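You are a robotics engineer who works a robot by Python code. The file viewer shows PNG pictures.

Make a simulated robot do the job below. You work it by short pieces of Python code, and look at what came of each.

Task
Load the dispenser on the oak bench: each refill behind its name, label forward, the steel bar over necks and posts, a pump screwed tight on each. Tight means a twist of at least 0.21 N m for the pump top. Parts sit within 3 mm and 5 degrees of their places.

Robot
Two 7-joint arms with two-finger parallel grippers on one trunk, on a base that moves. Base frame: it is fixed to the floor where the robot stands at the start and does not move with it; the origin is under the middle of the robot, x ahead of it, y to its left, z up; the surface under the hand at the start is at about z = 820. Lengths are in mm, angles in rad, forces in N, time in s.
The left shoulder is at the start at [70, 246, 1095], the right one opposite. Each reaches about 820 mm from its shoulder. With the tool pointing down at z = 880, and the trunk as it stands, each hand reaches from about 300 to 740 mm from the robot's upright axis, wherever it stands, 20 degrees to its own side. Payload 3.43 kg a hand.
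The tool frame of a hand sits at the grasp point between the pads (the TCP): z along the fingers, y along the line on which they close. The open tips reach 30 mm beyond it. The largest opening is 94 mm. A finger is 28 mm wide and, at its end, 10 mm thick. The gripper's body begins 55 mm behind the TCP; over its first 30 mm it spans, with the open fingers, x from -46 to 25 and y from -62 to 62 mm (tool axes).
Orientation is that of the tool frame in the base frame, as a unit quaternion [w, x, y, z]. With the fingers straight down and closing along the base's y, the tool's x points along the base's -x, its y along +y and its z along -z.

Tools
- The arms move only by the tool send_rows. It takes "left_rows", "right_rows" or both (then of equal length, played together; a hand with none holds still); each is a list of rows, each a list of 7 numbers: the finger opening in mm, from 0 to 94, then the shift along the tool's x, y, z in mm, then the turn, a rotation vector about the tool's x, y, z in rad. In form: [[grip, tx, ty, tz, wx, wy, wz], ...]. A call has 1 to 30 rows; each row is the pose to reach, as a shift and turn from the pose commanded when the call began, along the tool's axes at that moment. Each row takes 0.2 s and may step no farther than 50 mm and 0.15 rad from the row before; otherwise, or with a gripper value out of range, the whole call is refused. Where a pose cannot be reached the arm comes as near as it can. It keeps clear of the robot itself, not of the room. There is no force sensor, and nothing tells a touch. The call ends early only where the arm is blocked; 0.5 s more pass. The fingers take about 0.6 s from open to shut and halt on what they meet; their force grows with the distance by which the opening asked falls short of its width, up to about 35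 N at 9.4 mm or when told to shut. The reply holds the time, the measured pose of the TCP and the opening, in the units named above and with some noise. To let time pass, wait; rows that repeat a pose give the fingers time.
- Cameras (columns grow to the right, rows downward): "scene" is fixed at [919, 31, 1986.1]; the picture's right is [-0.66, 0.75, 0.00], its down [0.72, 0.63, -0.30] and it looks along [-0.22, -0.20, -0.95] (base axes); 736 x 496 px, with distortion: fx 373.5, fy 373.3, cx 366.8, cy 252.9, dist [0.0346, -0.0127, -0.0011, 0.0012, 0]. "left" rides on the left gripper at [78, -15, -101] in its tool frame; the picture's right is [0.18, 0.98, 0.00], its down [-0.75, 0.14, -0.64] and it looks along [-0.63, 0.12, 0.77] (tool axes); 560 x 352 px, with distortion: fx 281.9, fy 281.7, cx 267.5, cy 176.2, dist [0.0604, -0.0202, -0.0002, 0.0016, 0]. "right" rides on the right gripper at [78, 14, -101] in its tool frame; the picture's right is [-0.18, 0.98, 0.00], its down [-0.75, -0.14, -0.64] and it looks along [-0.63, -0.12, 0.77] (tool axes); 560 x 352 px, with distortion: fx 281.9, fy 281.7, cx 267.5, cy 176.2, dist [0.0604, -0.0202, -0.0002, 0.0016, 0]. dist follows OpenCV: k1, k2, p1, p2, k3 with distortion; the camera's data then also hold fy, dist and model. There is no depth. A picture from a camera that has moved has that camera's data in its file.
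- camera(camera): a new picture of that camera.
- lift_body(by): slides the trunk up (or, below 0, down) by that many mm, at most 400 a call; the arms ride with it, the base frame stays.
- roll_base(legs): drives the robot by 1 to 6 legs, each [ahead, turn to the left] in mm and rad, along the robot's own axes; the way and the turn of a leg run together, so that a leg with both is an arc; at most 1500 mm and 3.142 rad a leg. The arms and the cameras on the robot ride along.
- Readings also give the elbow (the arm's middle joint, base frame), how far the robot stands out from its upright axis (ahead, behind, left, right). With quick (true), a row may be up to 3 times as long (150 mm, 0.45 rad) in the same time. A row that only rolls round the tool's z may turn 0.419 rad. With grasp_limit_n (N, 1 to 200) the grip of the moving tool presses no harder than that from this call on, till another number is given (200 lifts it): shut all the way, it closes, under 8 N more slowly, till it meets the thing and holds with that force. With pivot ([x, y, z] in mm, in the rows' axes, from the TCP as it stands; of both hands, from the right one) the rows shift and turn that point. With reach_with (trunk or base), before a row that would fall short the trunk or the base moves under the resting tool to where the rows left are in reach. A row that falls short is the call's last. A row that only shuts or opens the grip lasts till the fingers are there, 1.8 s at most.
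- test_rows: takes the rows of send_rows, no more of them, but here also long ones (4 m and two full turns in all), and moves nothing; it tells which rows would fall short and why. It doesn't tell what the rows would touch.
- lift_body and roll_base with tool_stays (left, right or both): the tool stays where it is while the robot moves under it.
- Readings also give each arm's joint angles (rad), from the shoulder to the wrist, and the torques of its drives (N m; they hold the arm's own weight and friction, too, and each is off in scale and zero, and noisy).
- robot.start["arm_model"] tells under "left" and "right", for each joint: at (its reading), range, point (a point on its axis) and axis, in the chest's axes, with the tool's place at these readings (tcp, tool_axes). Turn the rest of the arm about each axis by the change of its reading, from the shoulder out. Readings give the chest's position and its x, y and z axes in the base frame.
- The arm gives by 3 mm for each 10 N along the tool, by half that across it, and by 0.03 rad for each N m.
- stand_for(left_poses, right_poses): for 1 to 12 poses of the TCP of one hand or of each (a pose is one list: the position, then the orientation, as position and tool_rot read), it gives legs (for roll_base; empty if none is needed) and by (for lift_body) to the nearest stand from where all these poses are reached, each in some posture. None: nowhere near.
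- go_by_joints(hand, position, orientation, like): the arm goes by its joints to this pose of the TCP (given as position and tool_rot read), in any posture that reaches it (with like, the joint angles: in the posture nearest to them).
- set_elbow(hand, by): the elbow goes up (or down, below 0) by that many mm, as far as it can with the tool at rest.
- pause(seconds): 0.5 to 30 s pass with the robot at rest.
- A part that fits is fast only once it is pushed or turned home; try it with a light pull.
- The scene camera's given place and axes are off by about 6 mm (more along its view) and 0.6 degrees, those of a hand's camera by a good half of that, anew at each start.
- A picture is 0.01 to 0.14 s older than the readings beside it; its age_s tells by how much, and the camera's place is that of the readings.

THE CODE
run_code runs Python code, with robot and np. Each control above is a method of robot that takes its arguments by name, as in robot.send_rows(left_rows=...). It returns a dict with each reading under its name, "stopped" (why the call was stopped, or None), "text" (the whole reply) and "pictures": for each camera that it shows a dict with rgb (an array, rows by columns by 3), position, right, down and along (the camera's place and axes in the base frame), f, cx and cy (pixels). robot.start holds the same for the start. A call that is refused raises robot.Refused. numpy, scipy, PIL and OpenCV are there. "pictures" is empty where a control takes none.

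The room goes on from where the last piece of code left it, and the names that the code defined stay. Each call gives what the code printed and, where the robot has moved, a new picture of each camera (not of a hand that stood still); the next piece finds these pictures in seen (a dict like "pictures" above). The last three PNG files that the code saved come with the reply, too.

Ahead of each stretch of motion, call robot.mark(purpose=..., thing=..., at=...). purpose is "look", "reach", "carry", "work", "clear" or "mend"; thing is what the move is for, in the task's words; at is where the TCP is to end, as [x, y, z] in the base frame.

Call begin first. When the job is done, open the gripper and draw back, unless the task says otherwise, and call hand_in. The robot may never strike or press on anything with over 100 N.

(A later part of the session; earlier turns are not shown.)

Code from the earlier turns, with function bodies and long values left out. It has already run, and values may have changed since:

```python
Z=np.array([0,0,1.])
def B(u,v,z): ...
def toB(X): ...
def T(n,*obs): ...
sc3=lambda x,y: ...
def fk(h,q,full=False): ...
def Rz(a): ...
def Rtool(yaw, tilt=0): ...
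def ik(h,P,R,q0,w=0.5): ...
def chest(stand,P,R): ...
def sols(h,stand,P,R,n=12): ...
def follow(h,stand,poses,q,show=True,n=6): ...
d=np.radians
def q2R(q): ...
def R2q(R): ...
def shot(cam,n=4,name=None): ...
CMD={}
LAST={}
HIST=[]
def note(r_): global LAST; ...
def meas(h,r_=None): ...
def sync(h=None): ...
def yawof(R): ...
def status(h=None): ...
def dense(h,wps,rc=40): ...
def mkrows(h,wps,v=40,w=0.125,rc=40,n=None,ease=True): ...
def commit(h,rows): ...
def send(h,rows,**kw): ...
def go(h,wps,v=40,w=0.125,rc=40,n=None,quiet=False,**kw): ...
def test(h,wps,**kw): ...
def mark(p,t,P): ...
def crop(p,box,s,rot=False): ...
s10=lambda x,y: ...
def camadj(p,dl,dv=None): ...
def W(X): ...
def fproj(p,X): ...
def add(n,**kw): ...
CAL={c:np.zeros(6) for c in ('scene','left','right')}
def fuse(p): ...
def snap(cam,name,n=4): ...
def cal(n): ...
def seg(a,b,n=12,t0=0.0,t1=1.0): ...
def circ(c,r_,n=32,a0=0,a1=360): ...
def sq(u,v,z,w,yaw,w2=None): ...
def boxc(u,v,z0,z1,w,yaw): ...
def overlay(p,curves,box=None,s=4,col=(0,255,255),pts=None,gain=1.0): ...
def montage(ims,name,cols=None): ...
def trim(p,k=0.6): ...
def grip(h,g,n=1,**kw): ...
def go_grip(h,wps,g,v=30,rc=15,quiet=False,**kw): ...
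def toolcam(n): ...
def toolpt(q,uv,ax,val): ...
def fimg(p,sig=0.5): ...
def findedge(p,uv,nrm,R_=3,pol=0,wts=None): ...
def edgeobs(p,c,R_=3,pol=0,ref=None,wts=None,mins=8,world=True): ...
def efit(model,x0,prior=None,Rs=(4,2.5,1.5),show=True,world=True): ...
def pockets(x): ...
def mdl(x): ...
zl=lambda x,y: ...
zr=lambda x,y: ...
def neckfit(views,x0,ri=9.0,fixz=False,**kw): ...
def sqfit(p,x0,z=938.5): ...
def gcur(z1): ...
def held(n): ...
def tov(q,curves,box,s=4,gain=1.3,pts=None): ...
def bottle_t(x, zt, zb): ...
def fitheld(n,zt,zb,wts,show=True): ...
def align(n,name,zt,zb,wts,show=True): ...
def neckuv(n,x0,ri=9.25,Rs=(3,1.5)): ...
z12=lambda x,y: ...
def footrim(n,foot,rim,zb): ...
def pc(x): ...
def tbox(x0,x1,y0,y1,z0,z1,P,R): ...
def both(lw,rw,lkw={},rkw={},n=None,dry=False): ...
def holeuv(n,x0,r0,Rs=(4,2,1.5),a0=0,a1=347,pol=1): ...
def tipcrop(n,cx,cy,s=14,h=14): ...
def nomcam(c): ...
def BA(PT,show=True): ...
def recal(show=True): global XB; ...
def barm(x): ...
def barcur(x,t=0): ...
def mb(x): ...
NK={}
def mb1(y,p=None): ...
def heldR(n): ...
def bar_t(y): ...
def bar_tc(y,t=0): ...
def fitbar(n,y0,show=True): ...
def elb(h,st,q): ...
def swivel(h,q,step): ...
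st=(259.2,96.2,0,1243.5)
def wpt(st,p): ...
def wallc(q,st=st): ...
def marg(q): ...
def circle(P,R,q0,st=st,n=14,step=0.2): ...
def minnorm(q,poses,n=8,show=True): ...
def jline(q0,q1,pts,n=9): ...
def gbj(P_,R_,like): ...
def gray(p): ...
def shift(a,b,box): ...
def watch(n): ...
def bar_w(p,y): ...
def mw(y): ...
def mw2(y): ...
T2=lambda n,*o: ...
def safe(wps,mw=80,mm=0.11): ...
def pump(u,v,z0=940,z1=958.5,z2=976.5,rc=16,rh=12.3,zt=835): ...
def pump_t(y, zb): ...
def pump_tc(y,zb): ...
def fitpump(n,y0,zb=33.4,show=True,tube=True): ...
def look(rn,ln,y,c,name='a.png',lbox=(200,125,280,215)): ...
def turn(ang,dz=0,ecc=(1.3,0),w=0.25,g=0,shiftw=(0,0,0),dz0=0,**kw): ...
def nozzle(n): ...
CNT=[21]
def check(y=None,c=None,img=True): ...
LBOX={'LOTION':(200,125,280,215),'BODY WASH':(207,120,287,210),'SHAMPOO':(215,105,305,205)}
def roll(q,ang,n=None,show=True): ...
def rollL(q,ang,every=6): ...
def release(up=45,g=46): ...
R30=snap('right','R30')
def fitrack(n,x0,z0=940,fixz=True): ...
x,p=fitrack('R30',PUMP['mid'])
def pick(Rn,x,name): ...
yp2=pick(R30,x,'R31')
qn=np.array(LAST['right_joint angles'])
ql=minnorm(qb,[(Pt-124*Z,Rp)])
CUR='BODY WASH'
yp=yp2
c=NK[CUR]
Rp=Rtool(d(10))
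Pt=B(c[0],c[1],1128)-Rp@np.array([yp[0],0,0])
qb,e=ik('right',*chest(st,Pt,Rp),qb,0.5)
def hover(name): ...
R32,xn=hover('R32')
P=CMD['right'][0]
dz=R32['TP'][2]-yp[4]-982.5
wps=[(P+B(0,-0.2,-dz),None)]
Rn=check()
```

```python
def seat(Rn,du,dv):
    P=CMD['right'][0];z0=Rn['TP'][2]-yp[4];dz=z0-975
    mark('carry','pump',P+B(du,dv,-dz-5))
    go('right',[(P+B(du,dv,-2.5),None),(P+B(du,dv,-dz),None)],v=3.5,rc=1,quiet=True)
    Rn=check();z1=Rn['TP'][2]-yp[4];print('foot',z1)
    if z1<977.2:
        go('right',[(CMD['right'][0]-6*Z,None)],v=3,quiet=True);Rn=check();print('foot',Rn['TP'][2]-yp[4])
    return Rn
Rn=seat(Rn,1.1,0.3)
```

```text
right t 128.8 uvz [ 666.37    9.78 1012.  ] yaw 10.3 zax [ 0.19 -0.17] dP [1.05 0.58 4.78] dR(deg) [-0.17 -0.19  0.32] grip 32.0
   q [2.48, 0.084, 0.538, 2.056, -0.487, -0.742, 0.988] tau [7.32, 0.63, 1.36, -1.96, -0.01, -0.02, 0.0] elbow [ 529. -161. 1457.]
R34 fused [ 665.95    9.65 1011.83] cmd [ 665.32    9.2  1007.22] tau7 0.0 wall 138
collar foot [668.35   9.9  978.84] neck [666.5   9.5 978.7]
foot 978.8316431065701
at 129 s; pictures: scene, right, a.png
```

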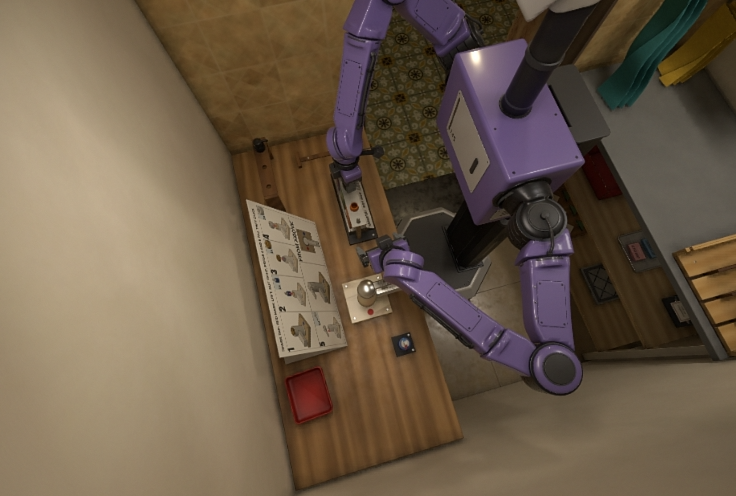

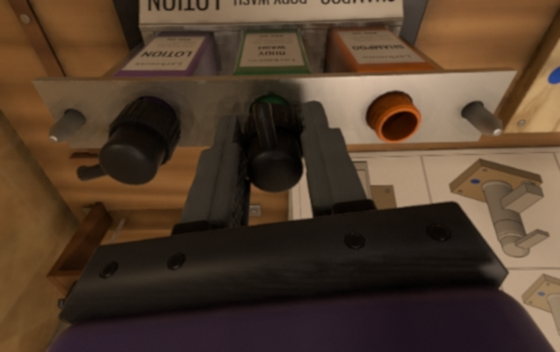

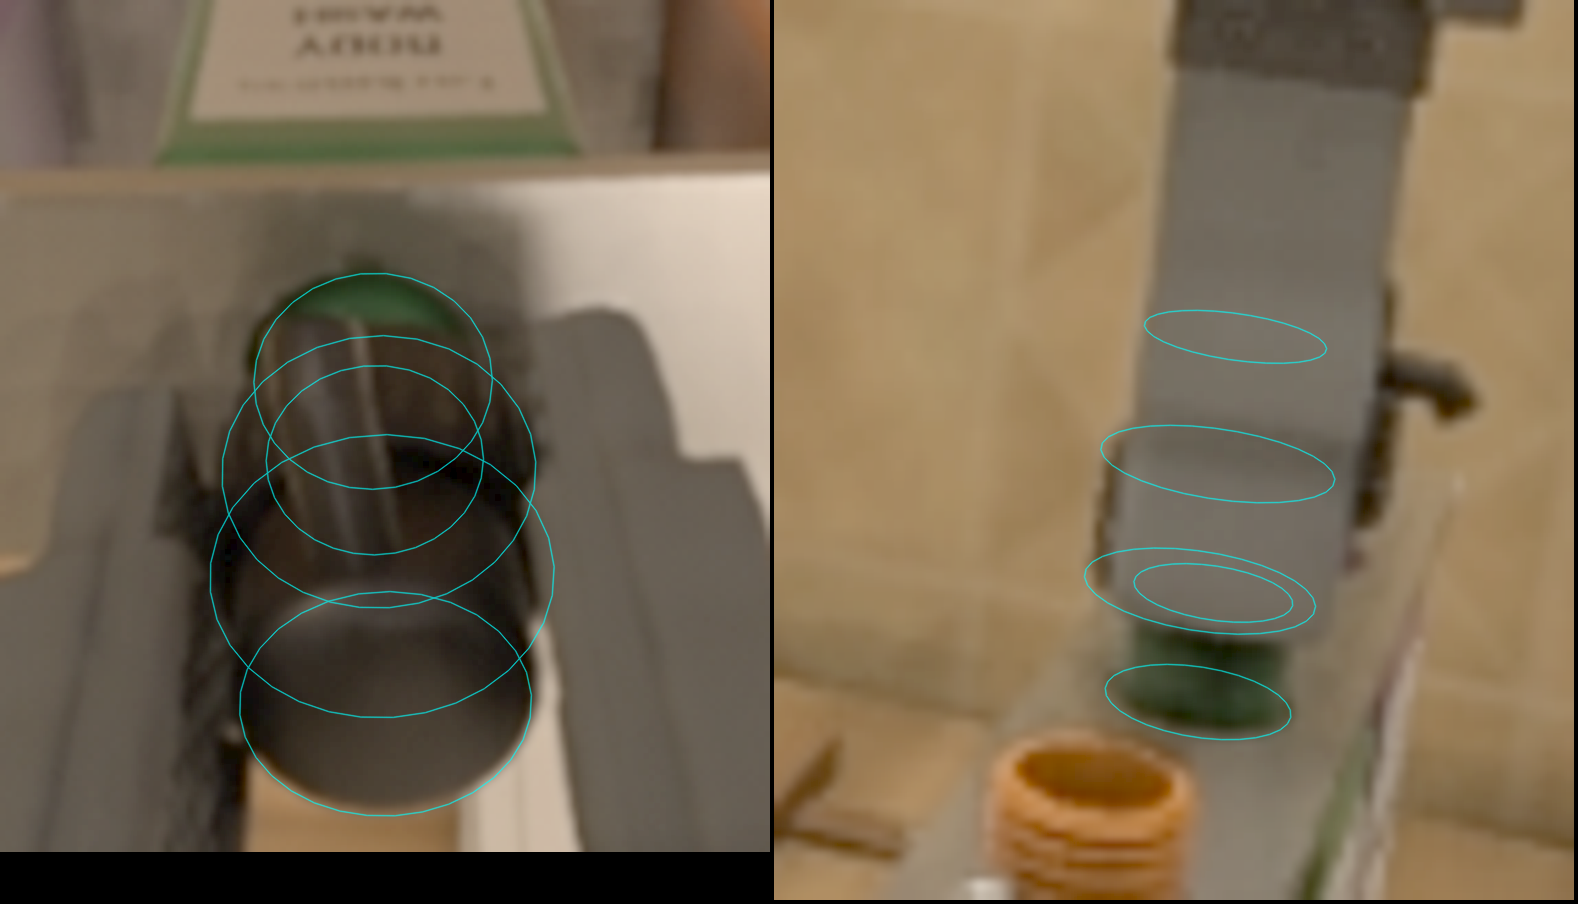

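```python
Rn=check();status()
```

```text
right t 128.8 uvz [ 666.37    9.78 1012.  ] yaw 10.3 zax [ 0.19 -0.17] dP [1.05 0.58 4.78] dR(deg) [-0.17 -0.19  0.32] grip 32.0
   q [2.48, 0.084, 0.538, 2.056, -0.487, -0.742, 0.988] tau [7.32, 0.63, 1.36, -1.96, -0.01, -0.02, 0.0] elbow [ 529. -161. 1457.]
R35 fused [ 665.95    9.65 1011.83] cmd [ 665.32    9.2  1007.22] tau7 0.0 wall 138
collar foot [668.35   9.9  978.84] neck [666.5   9.5 978.7]
left t 128.8 uvz [ 637.96  251.27 1071.1 ] yaw -82.1 zax [  4.64 -32.59] dP [-2.04  1.27 -0.9 ] dR(deg) [-0.06 -0.08 -0.  ] grip 93.9
   q [1.452, 1.374, 1.63, 2.358, 1.492, 1.178, 2.278] tau [8.1, 1.19, 6.58, -0.78, 0.4, -0.29, -0.07] elbow [ 412.  619. 1234.]
right t 128.8 uvz [ 666.37    9.78 1012.  ] yaw 10.3 zax [ 0.19 -0.17] dP [1.05 0.58 4.78] dR(deg) [-0.17 -0.19  0.32] grip 32.0
   q [2.48, 0.084, 0.538, 2.056, -0.487, -0.742, 0.988] tau [7.32, 0.63, 1.36, -1.96, -0.01, -0.02, 0.0] elbow [ 529. -161. 1457.]
at 129 s; pictures: a.png
```

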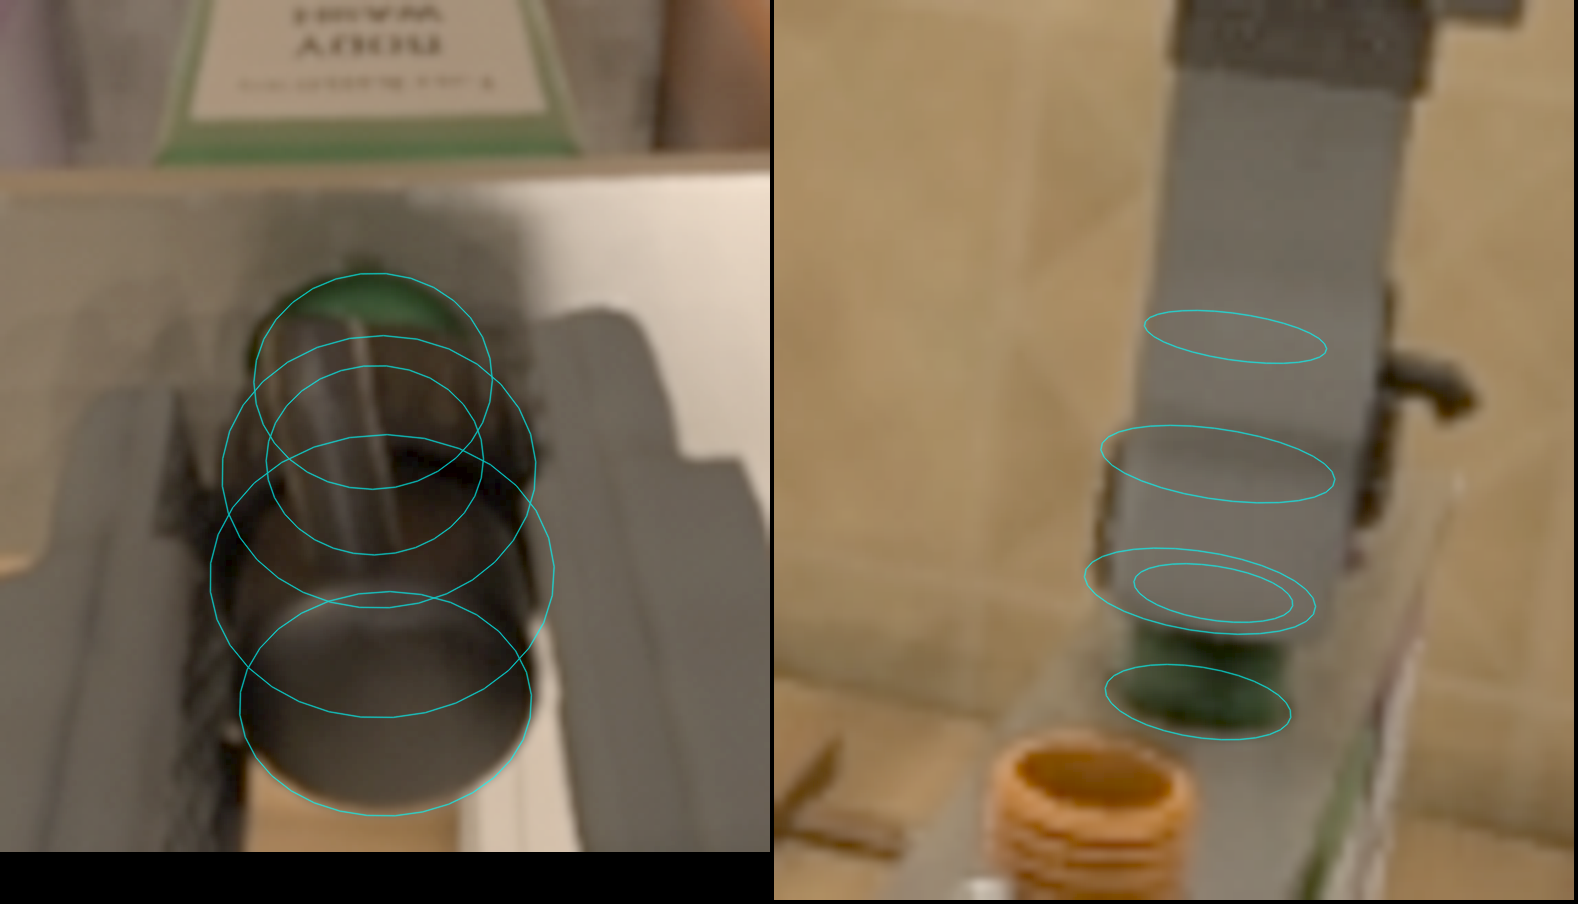

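```python
R_=CMD['right'][1]
steps=[(-0.5,-0.2,3.5),(-1.1,-0.4,3.5),(-1.2,-0.4,2),(-1.2,-0.4,0.5)]
rows=[[0]+[float(x) for x in R_.T@B(*s)]+[0,0,0] for s in steps]
mark('mend','pump',CMD['right'][0]+B(*steps[-1]))
send('right',rows)
Rn=check();print('foot',Rn['TP'][2]-yp[4])
```

```text
right t 130.0 uvz [ 663.93   10.22 1006.5 ] yaw 10.3 zax [ 0.04 -0.11] dP [-0.19  1.42 -1.22] dR(deg) [-0.11 -0.04  0.32] grip 32.0
   q [2.475, 0.077, 0.532, 2.065, -0.496, -0.721, 0.988] tau [11.98, 2.16, 2.88, -3.21, -0.07, -0.06, 0.03] elbow [ 529. -157. 1457.]
R36 fused [ 663.72   10.45 1006.6 ] cmd [ 664.12    8.8  1007.72] tau7 0.03 wall 140
collar foot [666.05  10.76 973.61] neck [666.5   9.5 978.7]
foot 973.603466817281
at 130 s; pictures: scene, right, a.png
```

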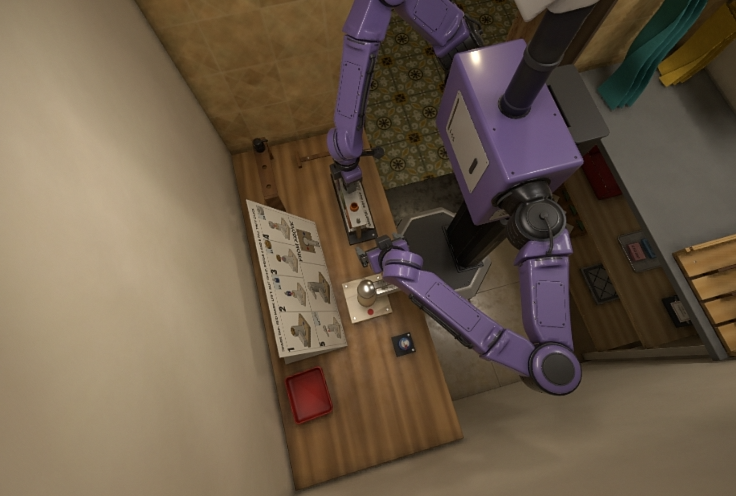

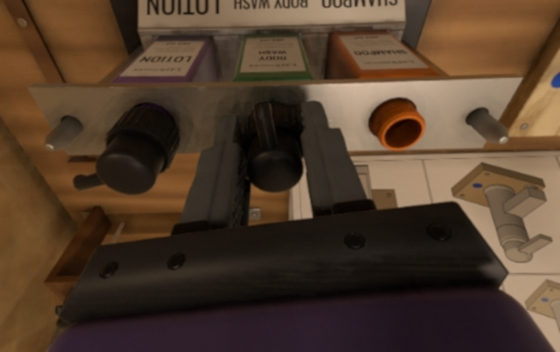

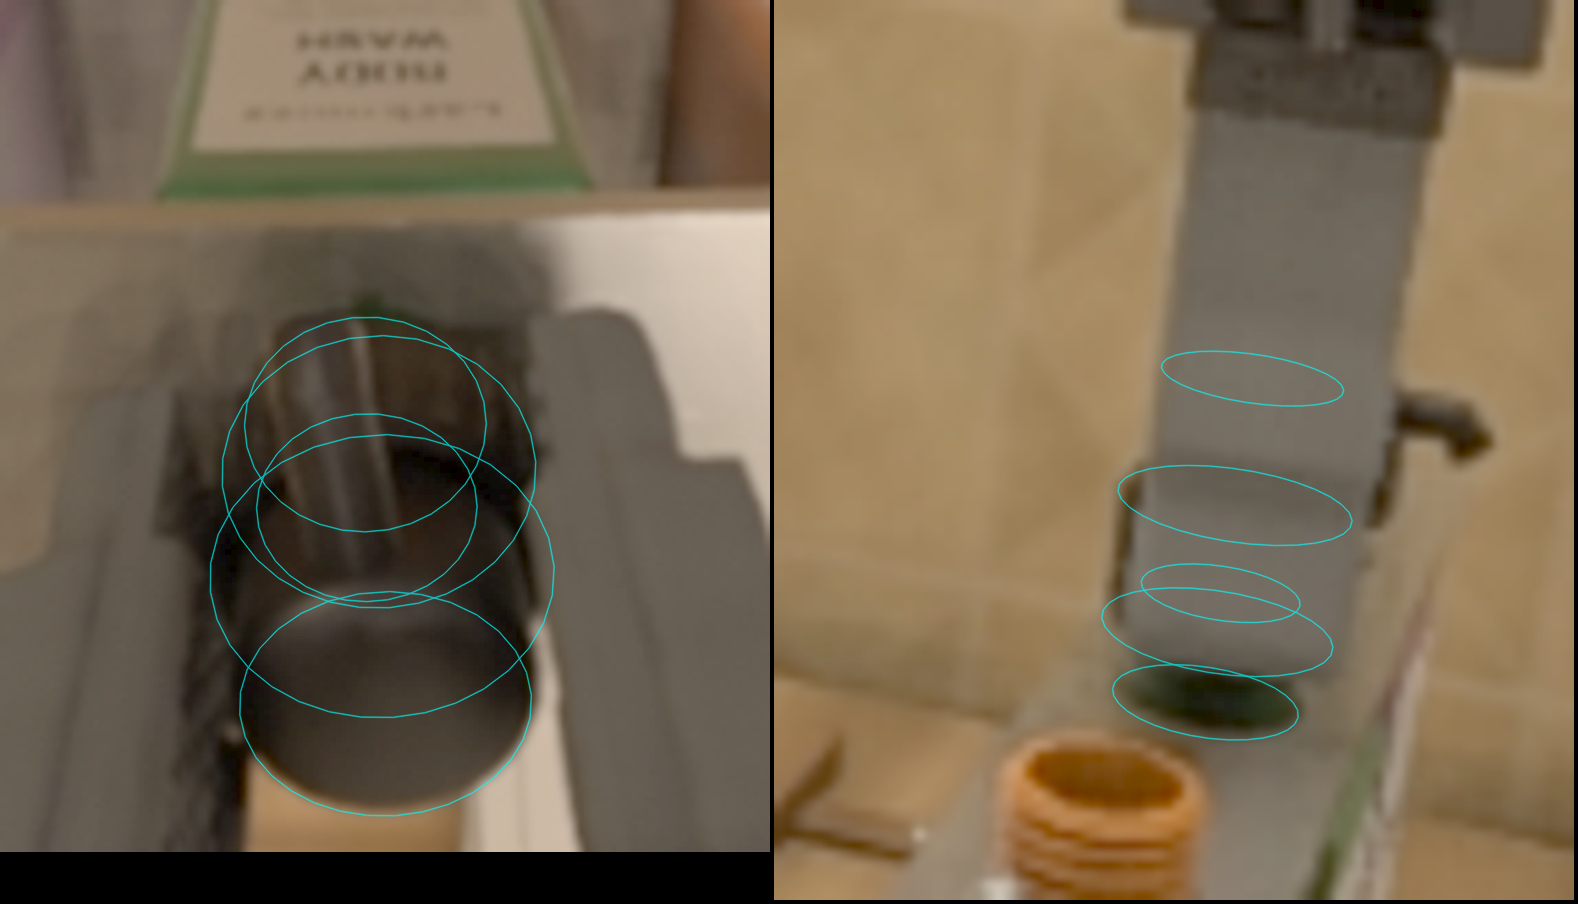

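```python
q=np.array(LAST['right_joint angles']);qq=roll(q,90);print(marg(qq))
r_=robot.test_rows(right_rows=[[0,0,0,3,0,0,0],[0,0,0,3.8,0,0,float(d(90))]]);print(r_['text'])
```

```text
27 [ 2.53 -0.02  0.48  2.07 -0.32 -0.66  1.3 ] [ 517. -130. 1465.] wall 167 err 0.0
  54 [ 2.57 -0.11  0.43  2.07 -0.13 -0.62  1.6 ] [ 506. -105. 1470.] wall 192 err 0.0
  81 [ 2.61 -0.2   0.4   2.07  0.07 -0.6   1.9 ] [ 495.  -82. 1473.] wall 213 err 0.0
  90 [ 2.62 -0.23  0.38  2.07  0.14 -0.6   2.  ] [ 491.  -74. 1473.] wall 219 err 0.0
[0.34 0.17 2.18 0.45 2.72 2.26]
every row is in reach
at 130 s; pictures: scene
```

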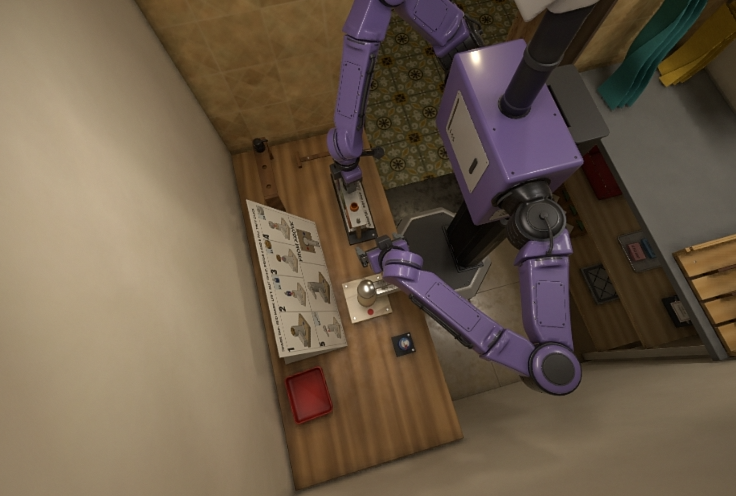

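```python
CMD['right']=(CMD['right'][0],CMD['right'][1])
mark('work','pump',CMD['right'][0]-3.8*Z)
turn(85,dz=0.8,dz0=3.0,ecc=(-2.3,0),grasp_limit_n=16)
Rn=check();print('foot',Rn['TP'][2]-yp[4])
```

```text
right t 131.9 uvz [ 666.53   12.64 1005.6 ] yaw -75.1 zax [-0.02 -0.36] dP [0.74 1.22 1.68] dR(deg) [-0.36  0.02 -0.07] grip 32.4
   q [2.611, -0.229, 0.389, 2.047, 0.124, -0.607, 1.946] tau [10.88, 3.47, 1.18, -3.68, 0.28, 0.17, 0.1] elbow [ 494.  -73. 1470.]
R37 fused [ 666.67   13.1  1005.27] cmd [ 665.79   11.42 1003.92] tau7 0.1 wall 219
collar foot [667.24  10.66 972.29] neck [666.5   9.5 978.7]
foot 972.2760366353167
at 132 s; pictures: scene, right, a.png
```

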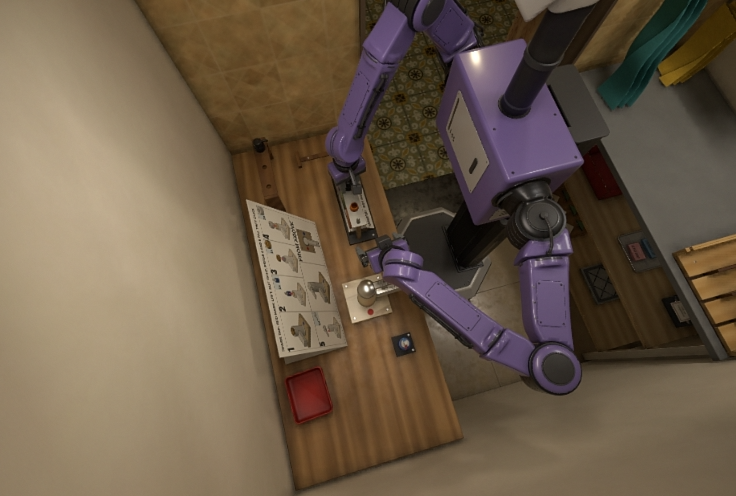

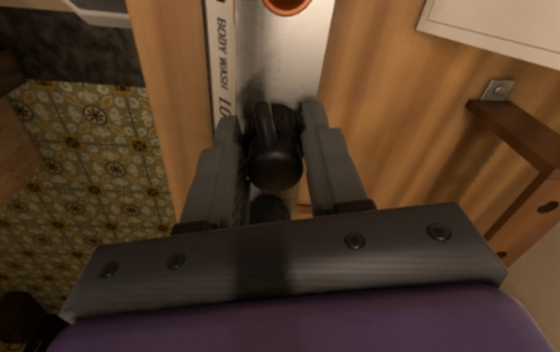

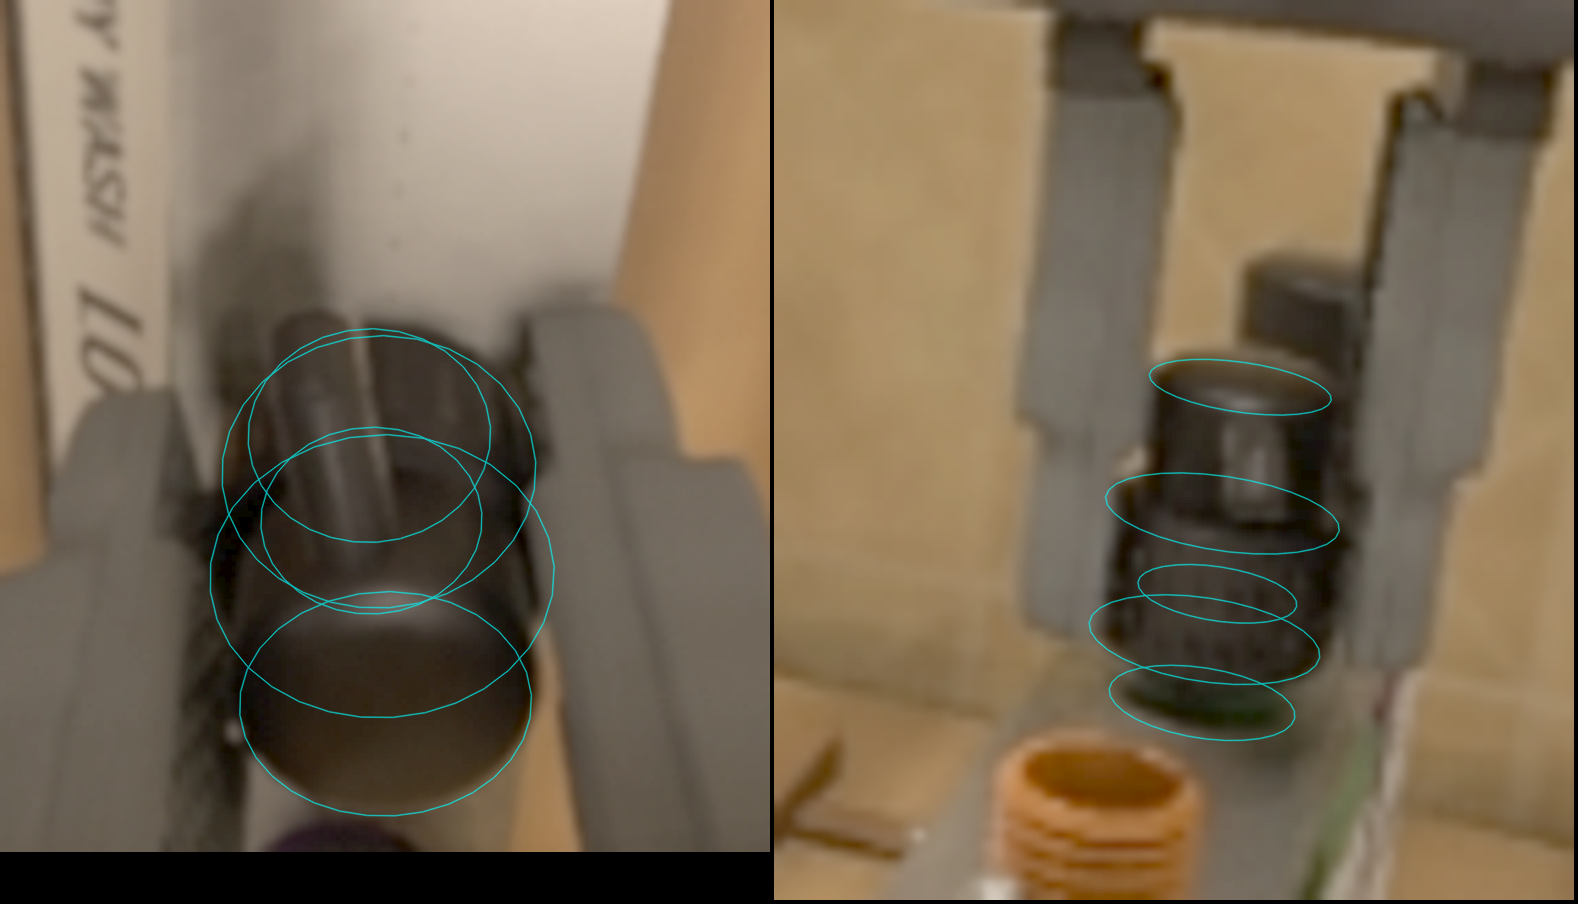

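```python
P=CMD['right'][0];tgt=np.array([P[0],P[1],Rn['TP'][2]+45])
try: safe([(tgt,None)],mm=0.13)
except AssertionError as e: print(e)
q=np.array(LAST['right_joint angles'])
q1=minnorm(q,[(tgt,CMD['right'][1])])
Ph=B(904.2,-208.3,1020);Rh=Rtool(0)
qf,e=ik('right',*chest(st,Ph,Rh),np.array([2.04,0.05,-0.04,1.04,0.34,-1.17,0.24]),0.5);print(qf,e,wallc(qf),marg(qf))
jline(q1,qf,[(0,0,30),(0,33,30),(0,-33,30)])
print(HIST[-12:] if isinstance(HIST,list) and len(str(HIST[-12:]))<3000 else type(HIST))
```

```text
plan: end [ 2.73 -0.17  0.42  2.06  0.16 -0.74  1.97] margin 0.18 wall 216
minnorm end [ 2.73 -0.17  0.42  2.06  0.16 -0.74  1.97] [ 468.  -89. 1492.] least margin 0.18 wall 216
[ 2.04  0.09 -0.05  0.98  0.35 -1.25  0.24] 0.00031877841564314423 88.63855657871153 [0.93 0.49 2.52 0.94 2.51 1.62]
[ 666.   11. 1050.] yaw -75 tilt [0. 0.] wall 216 [array([ 666.,   11., 1020.]), array([ 698.,   20., 1020.]), array([ 634.,    3., 1020.])]
[ 706.    7. 1055.] yaw -66 tilt [-0.1  2.2] wall 201 [array([ 706.,    9., 1025.]), array([ 736.,   22., 1025.]), array([ 676.,   -5., 1024.])]
[ 746.   -5. 1056.] yaw -57 tilt [-0.1  3.8] wall 186 [array([ 746.,   -3., 1027.]), array([ 774.,   15., 1028.]), array([ 718.,  -21., 1025.])]
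[ 783.  -26. 1055.] yaw -48 tilt [0.  4.8] wall 174 [array([ 783.,  -23., 1026.]), array([ 808.,   -1., 1027.]), array([ 759.,  -45., 1024.])]
[ 817.  -53. 1052.] yaw -39 tilt [0.2 5.1] wall 163 [array([ 817.,  -51., 1022.]), array([ 838.,  -25., 1024.]), array([ 797.,  -76., 1019.])]
[ 847.  -87. 1046.] yaw -29 tilt [0.4 4.8] wall 153 [array([ 847.,  -84., 1016.]), array([ 863.,  -56., 1018.]), array([ 831., -113., 1013.])]
[ 872. -125. 1038.] yaw -20 tilt [0.4 3.8] wall 142 [array([ 872., -123., 1008.]), array([ 883.,  -92., 1010.]), array([ 861., -154., 1006.])]
[ 891. -166. 1029.] yaw -10 tilt [0.3 2.2] wall 124 [array([ 891., -165.,  999.]), array([ 897., -132., 1000.]), array([ 885., -197.,  998.])]
[ 904. -208. 1020.] yaw -0 tilt [ 0. -0.] wall 89 [array([ 904., -208.,  990.]), array([ 904., -175.,  990.]), array([ 904., -241.,  990.])]
<class 'list'>
at 132 s; pictures: none, as the robot has not moved
```

```python
release()
mark('reach','pump',Ph)
gbj(Ph,Rh,qf)
Rn=snap('right','R38');print(toB(Rn['TP']))
x3,p=fitrack('R38',[904.2,-208.3])
overlay(p,pump(*x3),(200,30,350,200),5,gain=1.8).save('a.png')
```

```text
plan: end [ 2.73 -0.17  0.42  2.06  0.16 -0.74  1.97] margin 0.18 wall 216
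right t 133.7 uvz [ 664.78   11.49 1049.  ] yaw -75.2 zax [0.08 0.21] dP [-1.02  0.07 -1.27] dR(deg) [ 0.21 -0.08 -0.23] grip 46.3
   q [2.724, -0.161, 0.419, 2.066, 0.138, -0.728, 1.99] tau [10.57, 3.54, 0.37, -4.71, -0.05, -0.09, 0.07] elbow [ 471.  -91. 1492.]
right t 135.9 uvz [ 903.96 -208.51 1020.4 ] yaw 0.3 zax [-0.22 -0.07] dP [-0.24 -0.21  0.4 ] dR(deg) [-0.07  0.22  0.28] grip 46.3
   q [2.037, 0.101, -0.03, 0.976, 0.323, -1.248, 0.253] tau [18.01, -0.46, 0.05, -6.09, -0.24, -0.09, 0.01] elbow [ 602. -182. 1346.]
   wall 88
[ 904.02 -207.91 1019.7 ]
fit [ 904.31 -208.53] n 18 med px 0.06
at 136 s; pictures: scene, right, a.png
```

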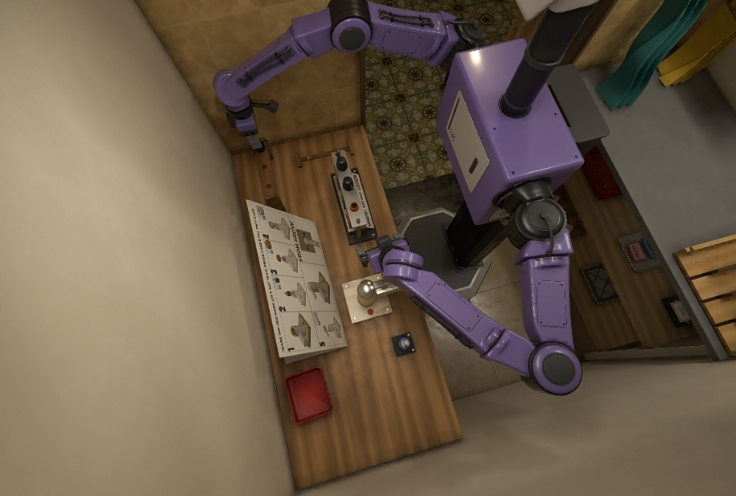

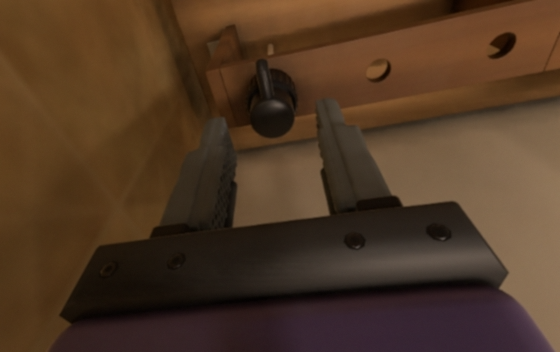

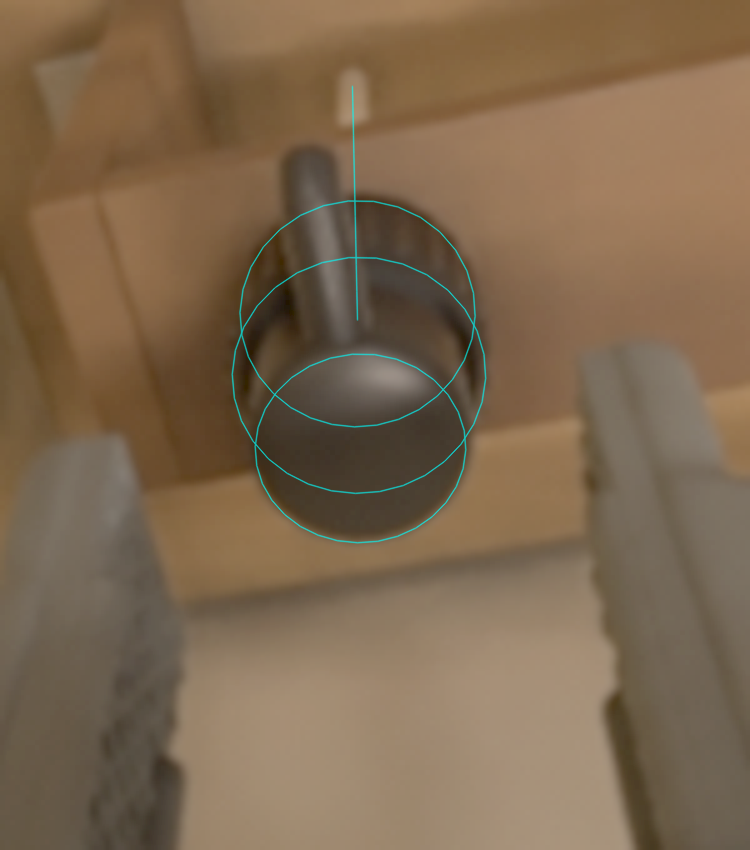

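```python
yp3=pick(Rn,x3+[0.7,0],'R39');print(yp3)
```

```text
plan: end [ 1.94  0.1  -0.03  0.94  0.31 -1.18  0.22] margin 0.50 wall 88
right t 138.2 uvz [ 905.87 -206.31  974.3 ] yaw 0.1 zax [-0.03  0.11] dP [1.76 1.62 0.1 ] dR(deg) [0.11 0.03 0.06] grip 32.0
   q [1.936, 0.099, -0.024, 0.934, 0.309, -1.175, 0.227] tau [18.16, -0.63, -0.14, -5.95, -0.16, -0.02, 0.03] elbow [ 608. -181. 1324.]
[ 905.38 -206.58  973.73] zb 33.727178237055114
plan: end [ 2.21  0.1  -0.02  0.96  0.38 -1.49  0.35] margin 0.50 wall 89
right t 140.3 uvz [ 903.68 -209.17 1124.8 ] yaw 0.1 zax [-0.03  0.11] dP [-0.03 -1.25  0.6 ] dR(deg) [0.11 0.03 0.06] grip 32.0
   q [2.213, 0.11, -0.016, 0.963, 0.374, -1.482, 0.351] tau [17.66, -0.53, 0.4, -6.59, -0.05, -0.1, 0.07] elbow [ 575. -181. 1393.]
fit [ 0.08 -0.08 -0.08  0.01 33.69  2.68] n 43 med px 0.06
[ 0.08 -0.08 -0.08  0.01 33.69  2.68]
at 140 s; pictures: scene, right, a.png
```

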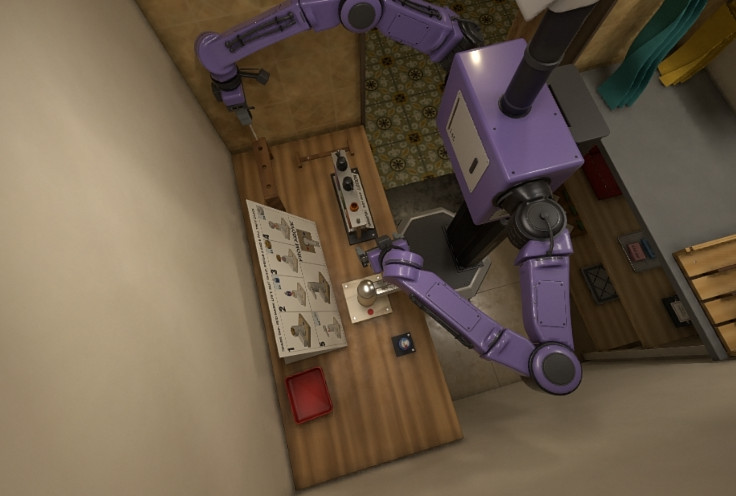

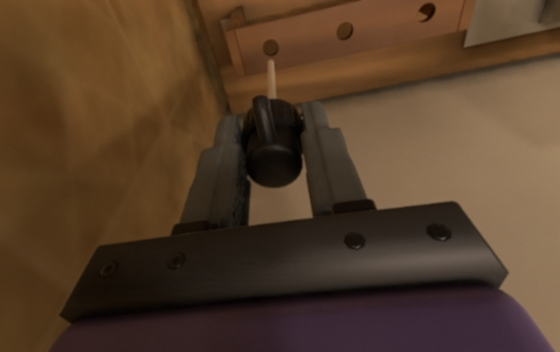

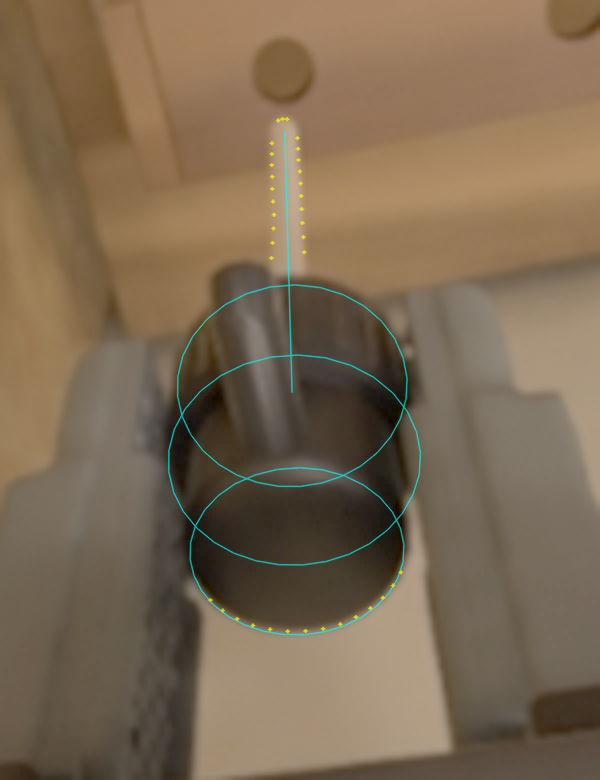

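```python
yp=yp3;CUR='SHAMPOO';c=NK[CUR];print(c)
Rh=Rtool(5);Ph=B(c[0],c[1],1130)
q=np.array(LAST['right_joint angles'])
for guess in ([2.52,0.18,0.86,1.9,-0.34,-1.21,1.3],[2.52,0.1,0.8,1.9,-0.34,-1.21,1.3]):
    qs,e=ik('right',*chest(st,Ph,Rh),np.array(guess),0.5);print(qs,e,wallc(qs),marg(qs),np.round(elb('right',st,qs)))
    q2_=minnorm(qs,[(B(c[0],c[1],1005),Rh)]);roll(q2_,90,show=True)
qs,e=ik('right',*chest(st,Ph,Rh),np.array([2.52,0.18,0.86,1.9,-0.34,-1.21,1.3]),0.5)
jline(q,qs,[(0,0,139),(0,62,-55)],n=15)
```

```text
[666.2  78.6 978.6]
[ 2.78 -0.1   0.63  1.89  0.11 -1.06  2.3 ] 0.001203884670704438 207.6250445270628 [0.19 0.31 1.94 0.62 2.75 1.8 ] [ 453. -105. 1503.]
minnorm end [ 2.53 -0.26  0.54  1.91 -0.02 -0.69  2.21] [ 508.  -61. 1456.] least margin 0.14 wall 210
  27 [ 2.58 -0.34  0.5   1.91  0.17 -0.68  2.53] [ 493.  -40. 1457.] wall 235 err 0.0
  54 [ 2.59 -0.35  0.49  1.92  0.22 -0.68  2.95] [ 491.  -37. 1458.] wall 237 err 2.9
  81 [ 2.64 -0.35  0.4   2.02  0.57 -0.57  2.95] [ 481.  -40. 1466.] wall 238 err 44.5
  90 [ 2.65 -0.35  0.38  2.07  0.68 -0.52  2.95] [ 479.  -40. 1467.] wall 239 err 56.9
[ 2.79 -0.11  0.62  1.89  0.14 -1.06  2.27] 0.0011732260769907786 213.02722063005373 [0.17 0.29 1.95 0.62 2.72 1.81] [ 450. -101. 1504.]
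minnorm end [ 2.54 -0.27  0.53  1.91  0.01 -0.69  2.18] [ 505.  -57. 1456.] least margin 0.13 wall 215
  27 [ 2.59 -0.35  0.49  1.91  0.19 -0.68  2.51] [ 491.  -37. 1457.] wall 237 err 0.0
  54 [ 2.59 -0.35  0.49  1.92  0.22 -0.68  2.95] [ 491.  -37. 1458.] wall 237 err 2.9
  81 [ 2.64 -0.35  0.4   2.02  0.57 -0.57  2.95] [ 481.  -40. 1466.] wall 238 err 44.5
  90 [ 2.65 -0.35  0.38  2.07  0.68 -0.52  2.95] [ 479.  -40. 1467.] wall 239 err 56.9
[ 902. -210. 1124.] yaw -0 tilt [-0.1  0. ] wall 87 [array([ 902., -210.,  985.]), array([ 903., -148., 1179.])]
[ 896. -183. 1127.] yaw -6 tilt [0.  1.4] wall 110 [array([ 896., -179.,  988.]), array([ 903., -122., 1183.])]
[ 888. -155. 1130.] yaw -12 tilt [0.1 2.6] wall 126 [array([ 888., -149.,  991.]), array([ 901.,  -97., 1188.])]
[ 878. -128. 1133.] yaw -17 tilt [0.  3.5] wall 131 [array([ 878., -120.,  994.]), array([ 897.,  -73., 1192.])]
[ 866. -102. 1136.] yaw -23 tilt [-0.   4.3] wall 137 [array([866., -91., 998.]), array([ 891.,  -49., 1195.])]
[ 853.  -76. 1139.] yaw -28 tilt [-0.2  4.8] wall 143 [array([ 852.,  -64., 1001.]), array([ 882.,  -26., 1198.])]
[ 837.  -51. 1142.] yaw -34 tilt [-0.3  5.1] wall 148 [array([ 837.,  -39., 1003.]), array([ 872.,   -5., 1201.])]
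[ 820.  -28. 1143.] yaw -39 tilt [-0.4  5.2] wall 154 [array([ 819.,  -15., 1005.]), array([ 859.,   15., 1202.])]
[ 801.   -6. 1145.] yaw -44 tilt [-0.5  5.1] wall 160 [array([ 800.,    6., 1006.]), array([ 845.,   34., 1203.])]
[ 781.   14. 1145.] yaw -49 tilt [-0.6  4.8] wall 167 [array([ 780.,   26., 1006.]), array([ 829.,   50., 1202.])]
[ 760.   32. 1144.] yaw -54 tilt [-0.6  4.2] wall 174 [array([ 758.,   42., 1005.]), array([ 810.,   64., 1201.])]
[ 737.   47. 1142.] yaw -59 tilt [-0.6  3.4] wall 182 [array([ 736.,   56., 1003.]), array([ 791.,   76., 1198.])]
[ 714.   61. 1139.] yaw -64 tilt [-0.5  2.5] wall 190 [array([ 713.,   67., 1000.]), array([ 770.,   86., 1195.])]
[ 690.   71. 1135.] yaw -69 tilt [-0.3  1.3] wall 199 [array([689.,  74., 996.]), array([ 748.,   92., 1190.])]
[ 666.   79. 1130.] yaw -74 tilt [-0.  0.] wall 208 [array([666.,  79., 991.]), array([ 726.,   96., 1185.])]
at 140 s; pictures: none, as the robot has not moved
```

```python
Rh=Rtool(d(5));Ph=B(c[0],c[1],1130)
for guess in ([2.52,0.18,0.86,1.9,-0.34,-1.21,1.1],[2.52,0.25,0.86,1.9,-0.34,-1.21,1.1]):
    qs,e=ik('right',*chest(st,Ph,Rh),np.array(guess),0.5);print(qs,e,wallc(qs),marg(qs),np.round(elb('right',st,qs)))
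    q2_=minnorm(qs,[(B(c[0],c[1],1005),Rh)]);roll(q2_,90,show=True)
qs,e=ik('right',*chest(st,Ph,Rh),np.array([2.52,0.18,0.86,1.9,-0.34,-1.21,1.1]),0.5)
jline(q,qs,[(0,0,139),(0,62,-55)],n=15)
```

```text
[ 2.57  0.14  0.82  1.89 -0.27 -1.19  1.28] 0.0002115697269745497 131.95643017528988 [0.39 0.54 1.75 0.62 2.6  1.68] [ 502. -169. 1477.]
minnorm end [ 2.36 -0.01  0.69  1.91 -0.52 -0.83  1.27] [ 549. -127. 1433.] least margin 0.39 wall 135
  27 [ 2.43 -0.1   0.63  1.91 -0.35 -0.76  1.59] [ 534. -103. 1445.] wall 189 err 0.0
  54 [ 2.49 -0.19  0.57  1.91 -0.17 -0.71  1.91] [ 519.  -79. 1452.] wall 209 err 0.0
  81 [ 2.55 -0.28  0.53  1.91  0.02 -0.69  2.22] [ 504.  -57. 1456.] wall 225 err 0.0
  90 [ 2.56 -0.3   0.52  1.91  0.08 -0.68  2.33] [ 500.  -49. 1457.] wall 230 err 0.0
[ 2.57  0.15  0.83  1.89 -0.28 -1.19  1.29] 0.00025744172806333625 129.40211050964177 [0.4  0.55 1.74 0.62 2.58 1.67] [ 504. -171. 1475.]
minnorm end [ 2.35 -0.    0.7   1.91 -0.53 -0.84  1.28] [ 550. -130. 1432.] least margin 0.40 wall 132
  27 [ 2.42 -0.09  0.63  1.91 -0.37 -0.77  1.61] [ 536. -105. 1444.] wall 187 err 0.0
  54 [ 2.49 -0.18  0.58  1.91 -0.19 -0.72  1.92] [ 521.  -82. 1452.] wall 207 err 0.0
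  81 [ 2.54 -0.27  0.53  1.91 -0.   -0.69  2.24] [ 506.  -59. 1456.] wall 224 err 0.0
  90 [ 2.56 -0.29  0.52  1.91  0.06 -0.68  2.34] [ 501.  -52. 1457.] wall 228 err 0.0
[ 902. -210. 1124.] yaw -0 tilt [-0.1  0. ] wall 87 [array([ 902., -210.,  985.]), array([ 903., -148., 1179.])]
[ 893. -188. 1118.] yaw -1 tilt [-1.2  1. ] wall 106 [array([ 890., -186.,  979.]), array([ 895., -127., 1174.])]
[ 882. -165. 1114.] yaw -2 tilt [-2.2  1.7] wall 117 [array([ 877., -161.,  975.]), array([ 887., -105., 1171.])]
[ 871. -142. 1111.] yaw -3 tilt [-3.1  2.3] wall 118 [array([ 863., -136.,  973.]), array([ 877.,  -82., 1168.])]
[ 858. -118. 1110.] yaw -3 tilt [-3.8  2.7] wall 119 [array([ 849., -112.,  971.]), array([ 865.,  -59., 1167.])]
[ 844.  -95. 1109.] yaw -3 tilt [-4.4  2.9] wall 120 [array([833., -88., 971.]), array([ 852.,  -35., 1166.])]
[ 829.  -71. 1109.] yaw -3 tilt [-4.8  2.9] wall 122 [array([817., -64., 971.]), array([ 837.,  -12., 1167.])]
[ 812.  -48. 1111.] yaw -3 tilt [-5.   2.7] wall 123 [array([800., -41., 972.]), array([ 820.,   11., 1168.])]
[ 794.  -26. 1113.] yaw -2 tilt [-5.   2.5] wall 124 [array([782., -20., 974.]), array([ 802.,   34., 1170.])]
[ 775.   -5. 1115.] yaw -1 tilt [-4.8  2.1] wall 125 [array([764.,   1., 977.]), array([ 782.,   55., 1172.])]
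[ 755.   15. 1118.] yaw -0 tilt [-4.3  1.7] wall 126 [array([745.,  20., 979.]), array([ 760.,   76., 1175.])]
[ 734.   34. 1121.] yaw 1 tilt [-3.6  1.3] wall 127 [array([726.,  37., 982.]), array([ 737.,   95., 1177.])]
[ 712.   51. 1124.] yaw 2 tilt [-2.6  0.8] wall 128 [array([706.,  53., 985.]), array([ 713.,  112., 1180.])]
[ 690.   66. 1127.] yaw 3 tilt [-1.4  0.4] wall 130 [array([686.,  66., 988.]), array([ 687.,  127., 1183.])]
[ 666.   79. 1130.] yaw 5 tilt [-0.  0.] wall 132 [array([666.,  79., 991.]), array([ 661.,  140., 1185.])]
at 140 s; pictures: none, as the robot has not moved
```

```python
Rh=Rtool(d(5));Ph=B(c[0],c[1],1132)
for guess in ([2.45,0.32,0.95,1.9,-0.45,-1.25,1.3],[2.45,0.38,1.0,1.9,-0.5,-1.25,1.35]):
    qs,e=ik('right',*chest(st,Ph,Rh),np.array(guess),0.5);print(qs,e,wallc(qs),marg(qs),np.round(elb('right',st,qs)))
    q2_=minnorm(qs,[(B(c[0],c[1],1005),Rh)]);roll(q2_,85,show=True)
qs,e=ik('right',*chest(st,Ph,Rh),np.array([2.45,0.32,0.95,1.9,-0.45,-1.25,1.3]),0.5)
jline(q,qs,[(0,0,139),(0,62,-55)],n=11)
```

```text
[ 2.47  0.23  0.92  1.89 -0.39 -1.28  1.42] 0.0002151479564215828 104.66038462791396 [0.5  0.63 1.64 0.62 2.47 1.58] [ 522. -193. 1457.]
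minnorm end [ 2.26  0.1   0.78  1.91 -0.69 -0.95  1.43] [ 567. -158. 1411.] least margin 0.50 wall 107
  28 [ 2.34  0.01  0.71  1.91 -0.56 -0.86  1.8 ] [ 553. -134. 1429.] wall 161 err 0.0
  57 [ 2.42 -0.08  0.64  1.91 -0.39 -0.78  2.15] [ 538. -108. 1442.] wall 184 err 0.0
  85 [ 2.48 -0.18  0.58  1.91 -0.21 -0.72  2.48] [ 522.  -83. 1451.] wall 205 err 0.0
[ 2.44  0.25  0.96  1.89 -0.42 -1.32  1.46] 0.0002739191100897659 97.80587698721939 [0.53 0.66 1.61 0.62 2.44 1.55] [ 528. -199. 1450.]
minnorm end [ 2.22  0.13  0.82  1.91 -0.74 -0.99  1.48] [ 572. -167. 1403.] least margin 0.54 wall 100
  28 [ 2.31  0.05  0.74  1.91 -0.62 -0.89  1.85] [ 559. -144. 1422.] wall 152 err 0.0
  57 [ 2.39 -0.04  0.67  1.91 -0.47 -0.81  2.21] [ 544. -119. 1437.] wall 175 err 0.0
  85 [ 2.46 -0.14  0.61  1.91 -0.29 -0.74  2.54] [ 528.  -94. 1448.] wall 197 err 0.0
[ 902. -210. 1124.] yaw -0 tilt [-0.1  0. ] wall 87 [array([ 902., -210.,  985.]), array([ 903., -148., 1179.])]
[ 886. -181. 1111.] yaw -2 tilt [-2.6  1.2] wall 112 [array([ 880., -178.,  972.]), array([ 891., -120., 1167.])]
[ 868. -149. 1102.] yaw -3 tilt [-4.7  2. ] wall 113 [array([ 857., -144.,  963.]), array([ 876.,  -89., 1159.])]
[ 849. -117. 1096.] yaw -4 tilt [-6.4  2.3] wall 113 [array([ 833., -111.,  958.]), array([ 859.,  -57., 1153.])]
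[ 827.  -84. 1094.] yaw -4 tilt [-7.5  2.2] wall 112 [array([809., -78., 957.]), array([ 839.,  -24., 1151.])]
[ 804.  -52. 1096.] yaw -3 tilt [-8.   1.9] wall 111 [array([785., -47., 958.]), array([ 815.,    8., 1152.])]
[ 779.  -21. 1100.] yaw -2 tilt [-7.8  1.3] wall 110 [array([761., -18., 962.]), array([ 789.,   40., 1155.])]
[ 753.    8. 1106.] yaw -1 tilt [-6.8  0.7] wall 109 [array([736.,  10., 968.]), array([ 761.,   69., 1161.])]
[ 725.   35. 1114.] yaw 1 tilt [-5.2  0.2] wall 107 [array([713.,  35., 975.]), array([ 729.,   96., 1169.])]
[ 696.   58. 1123.] yaw 3 tilt [-2.9 -0.1] wall 106 [array([689.,  58., 984.]), array([ 696.,  120., 1178.])]
[ 666.   79. 1132.] yaw 5 tilt [0. 0.] wall 105 [array([666.,  79., 993.]), array([ 661.,  140., 1187.])]
at 140 s; pictures: none, as the robot has not moved
```

```python
mark('carry','pump',Ph)
gbj(Ph,Rh,qs)
print(LBOX)
Rn,xn=hover('R40')
```

```text
right t 142.5 uvz [ 667.49   79.56 1132.  ] yaw 5.0 zax [0.07 0.15] dP [1.29 0.96 0.  ] dR(deg) [ 0.15 -0.07  0.03] grip 32.0
   q [2.487, 0.22, 0.908, 1.894, -0.377, -1.267, 1.401] tau [12.17, 2.15, 5.37, -4.75, -0.03, -0.06, 0.08] elbow [ 520. -190. 1462.]
   wall 107
{'LOTION': (200, 125, 280, 215), 'BODY WASH': (207, 120, 287, 210), 'SHAMPOO': (215, 105, 305, 205)}
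fit [666.83  79.5  978.6    9.75] n 29 med px 0.20
fused [ 666.46   79.45 1131.95] tip [666.69  79.65 993.26] neck [666.2  78.6 978.6]
at 143 s; pictures: scene, right, a.png
```

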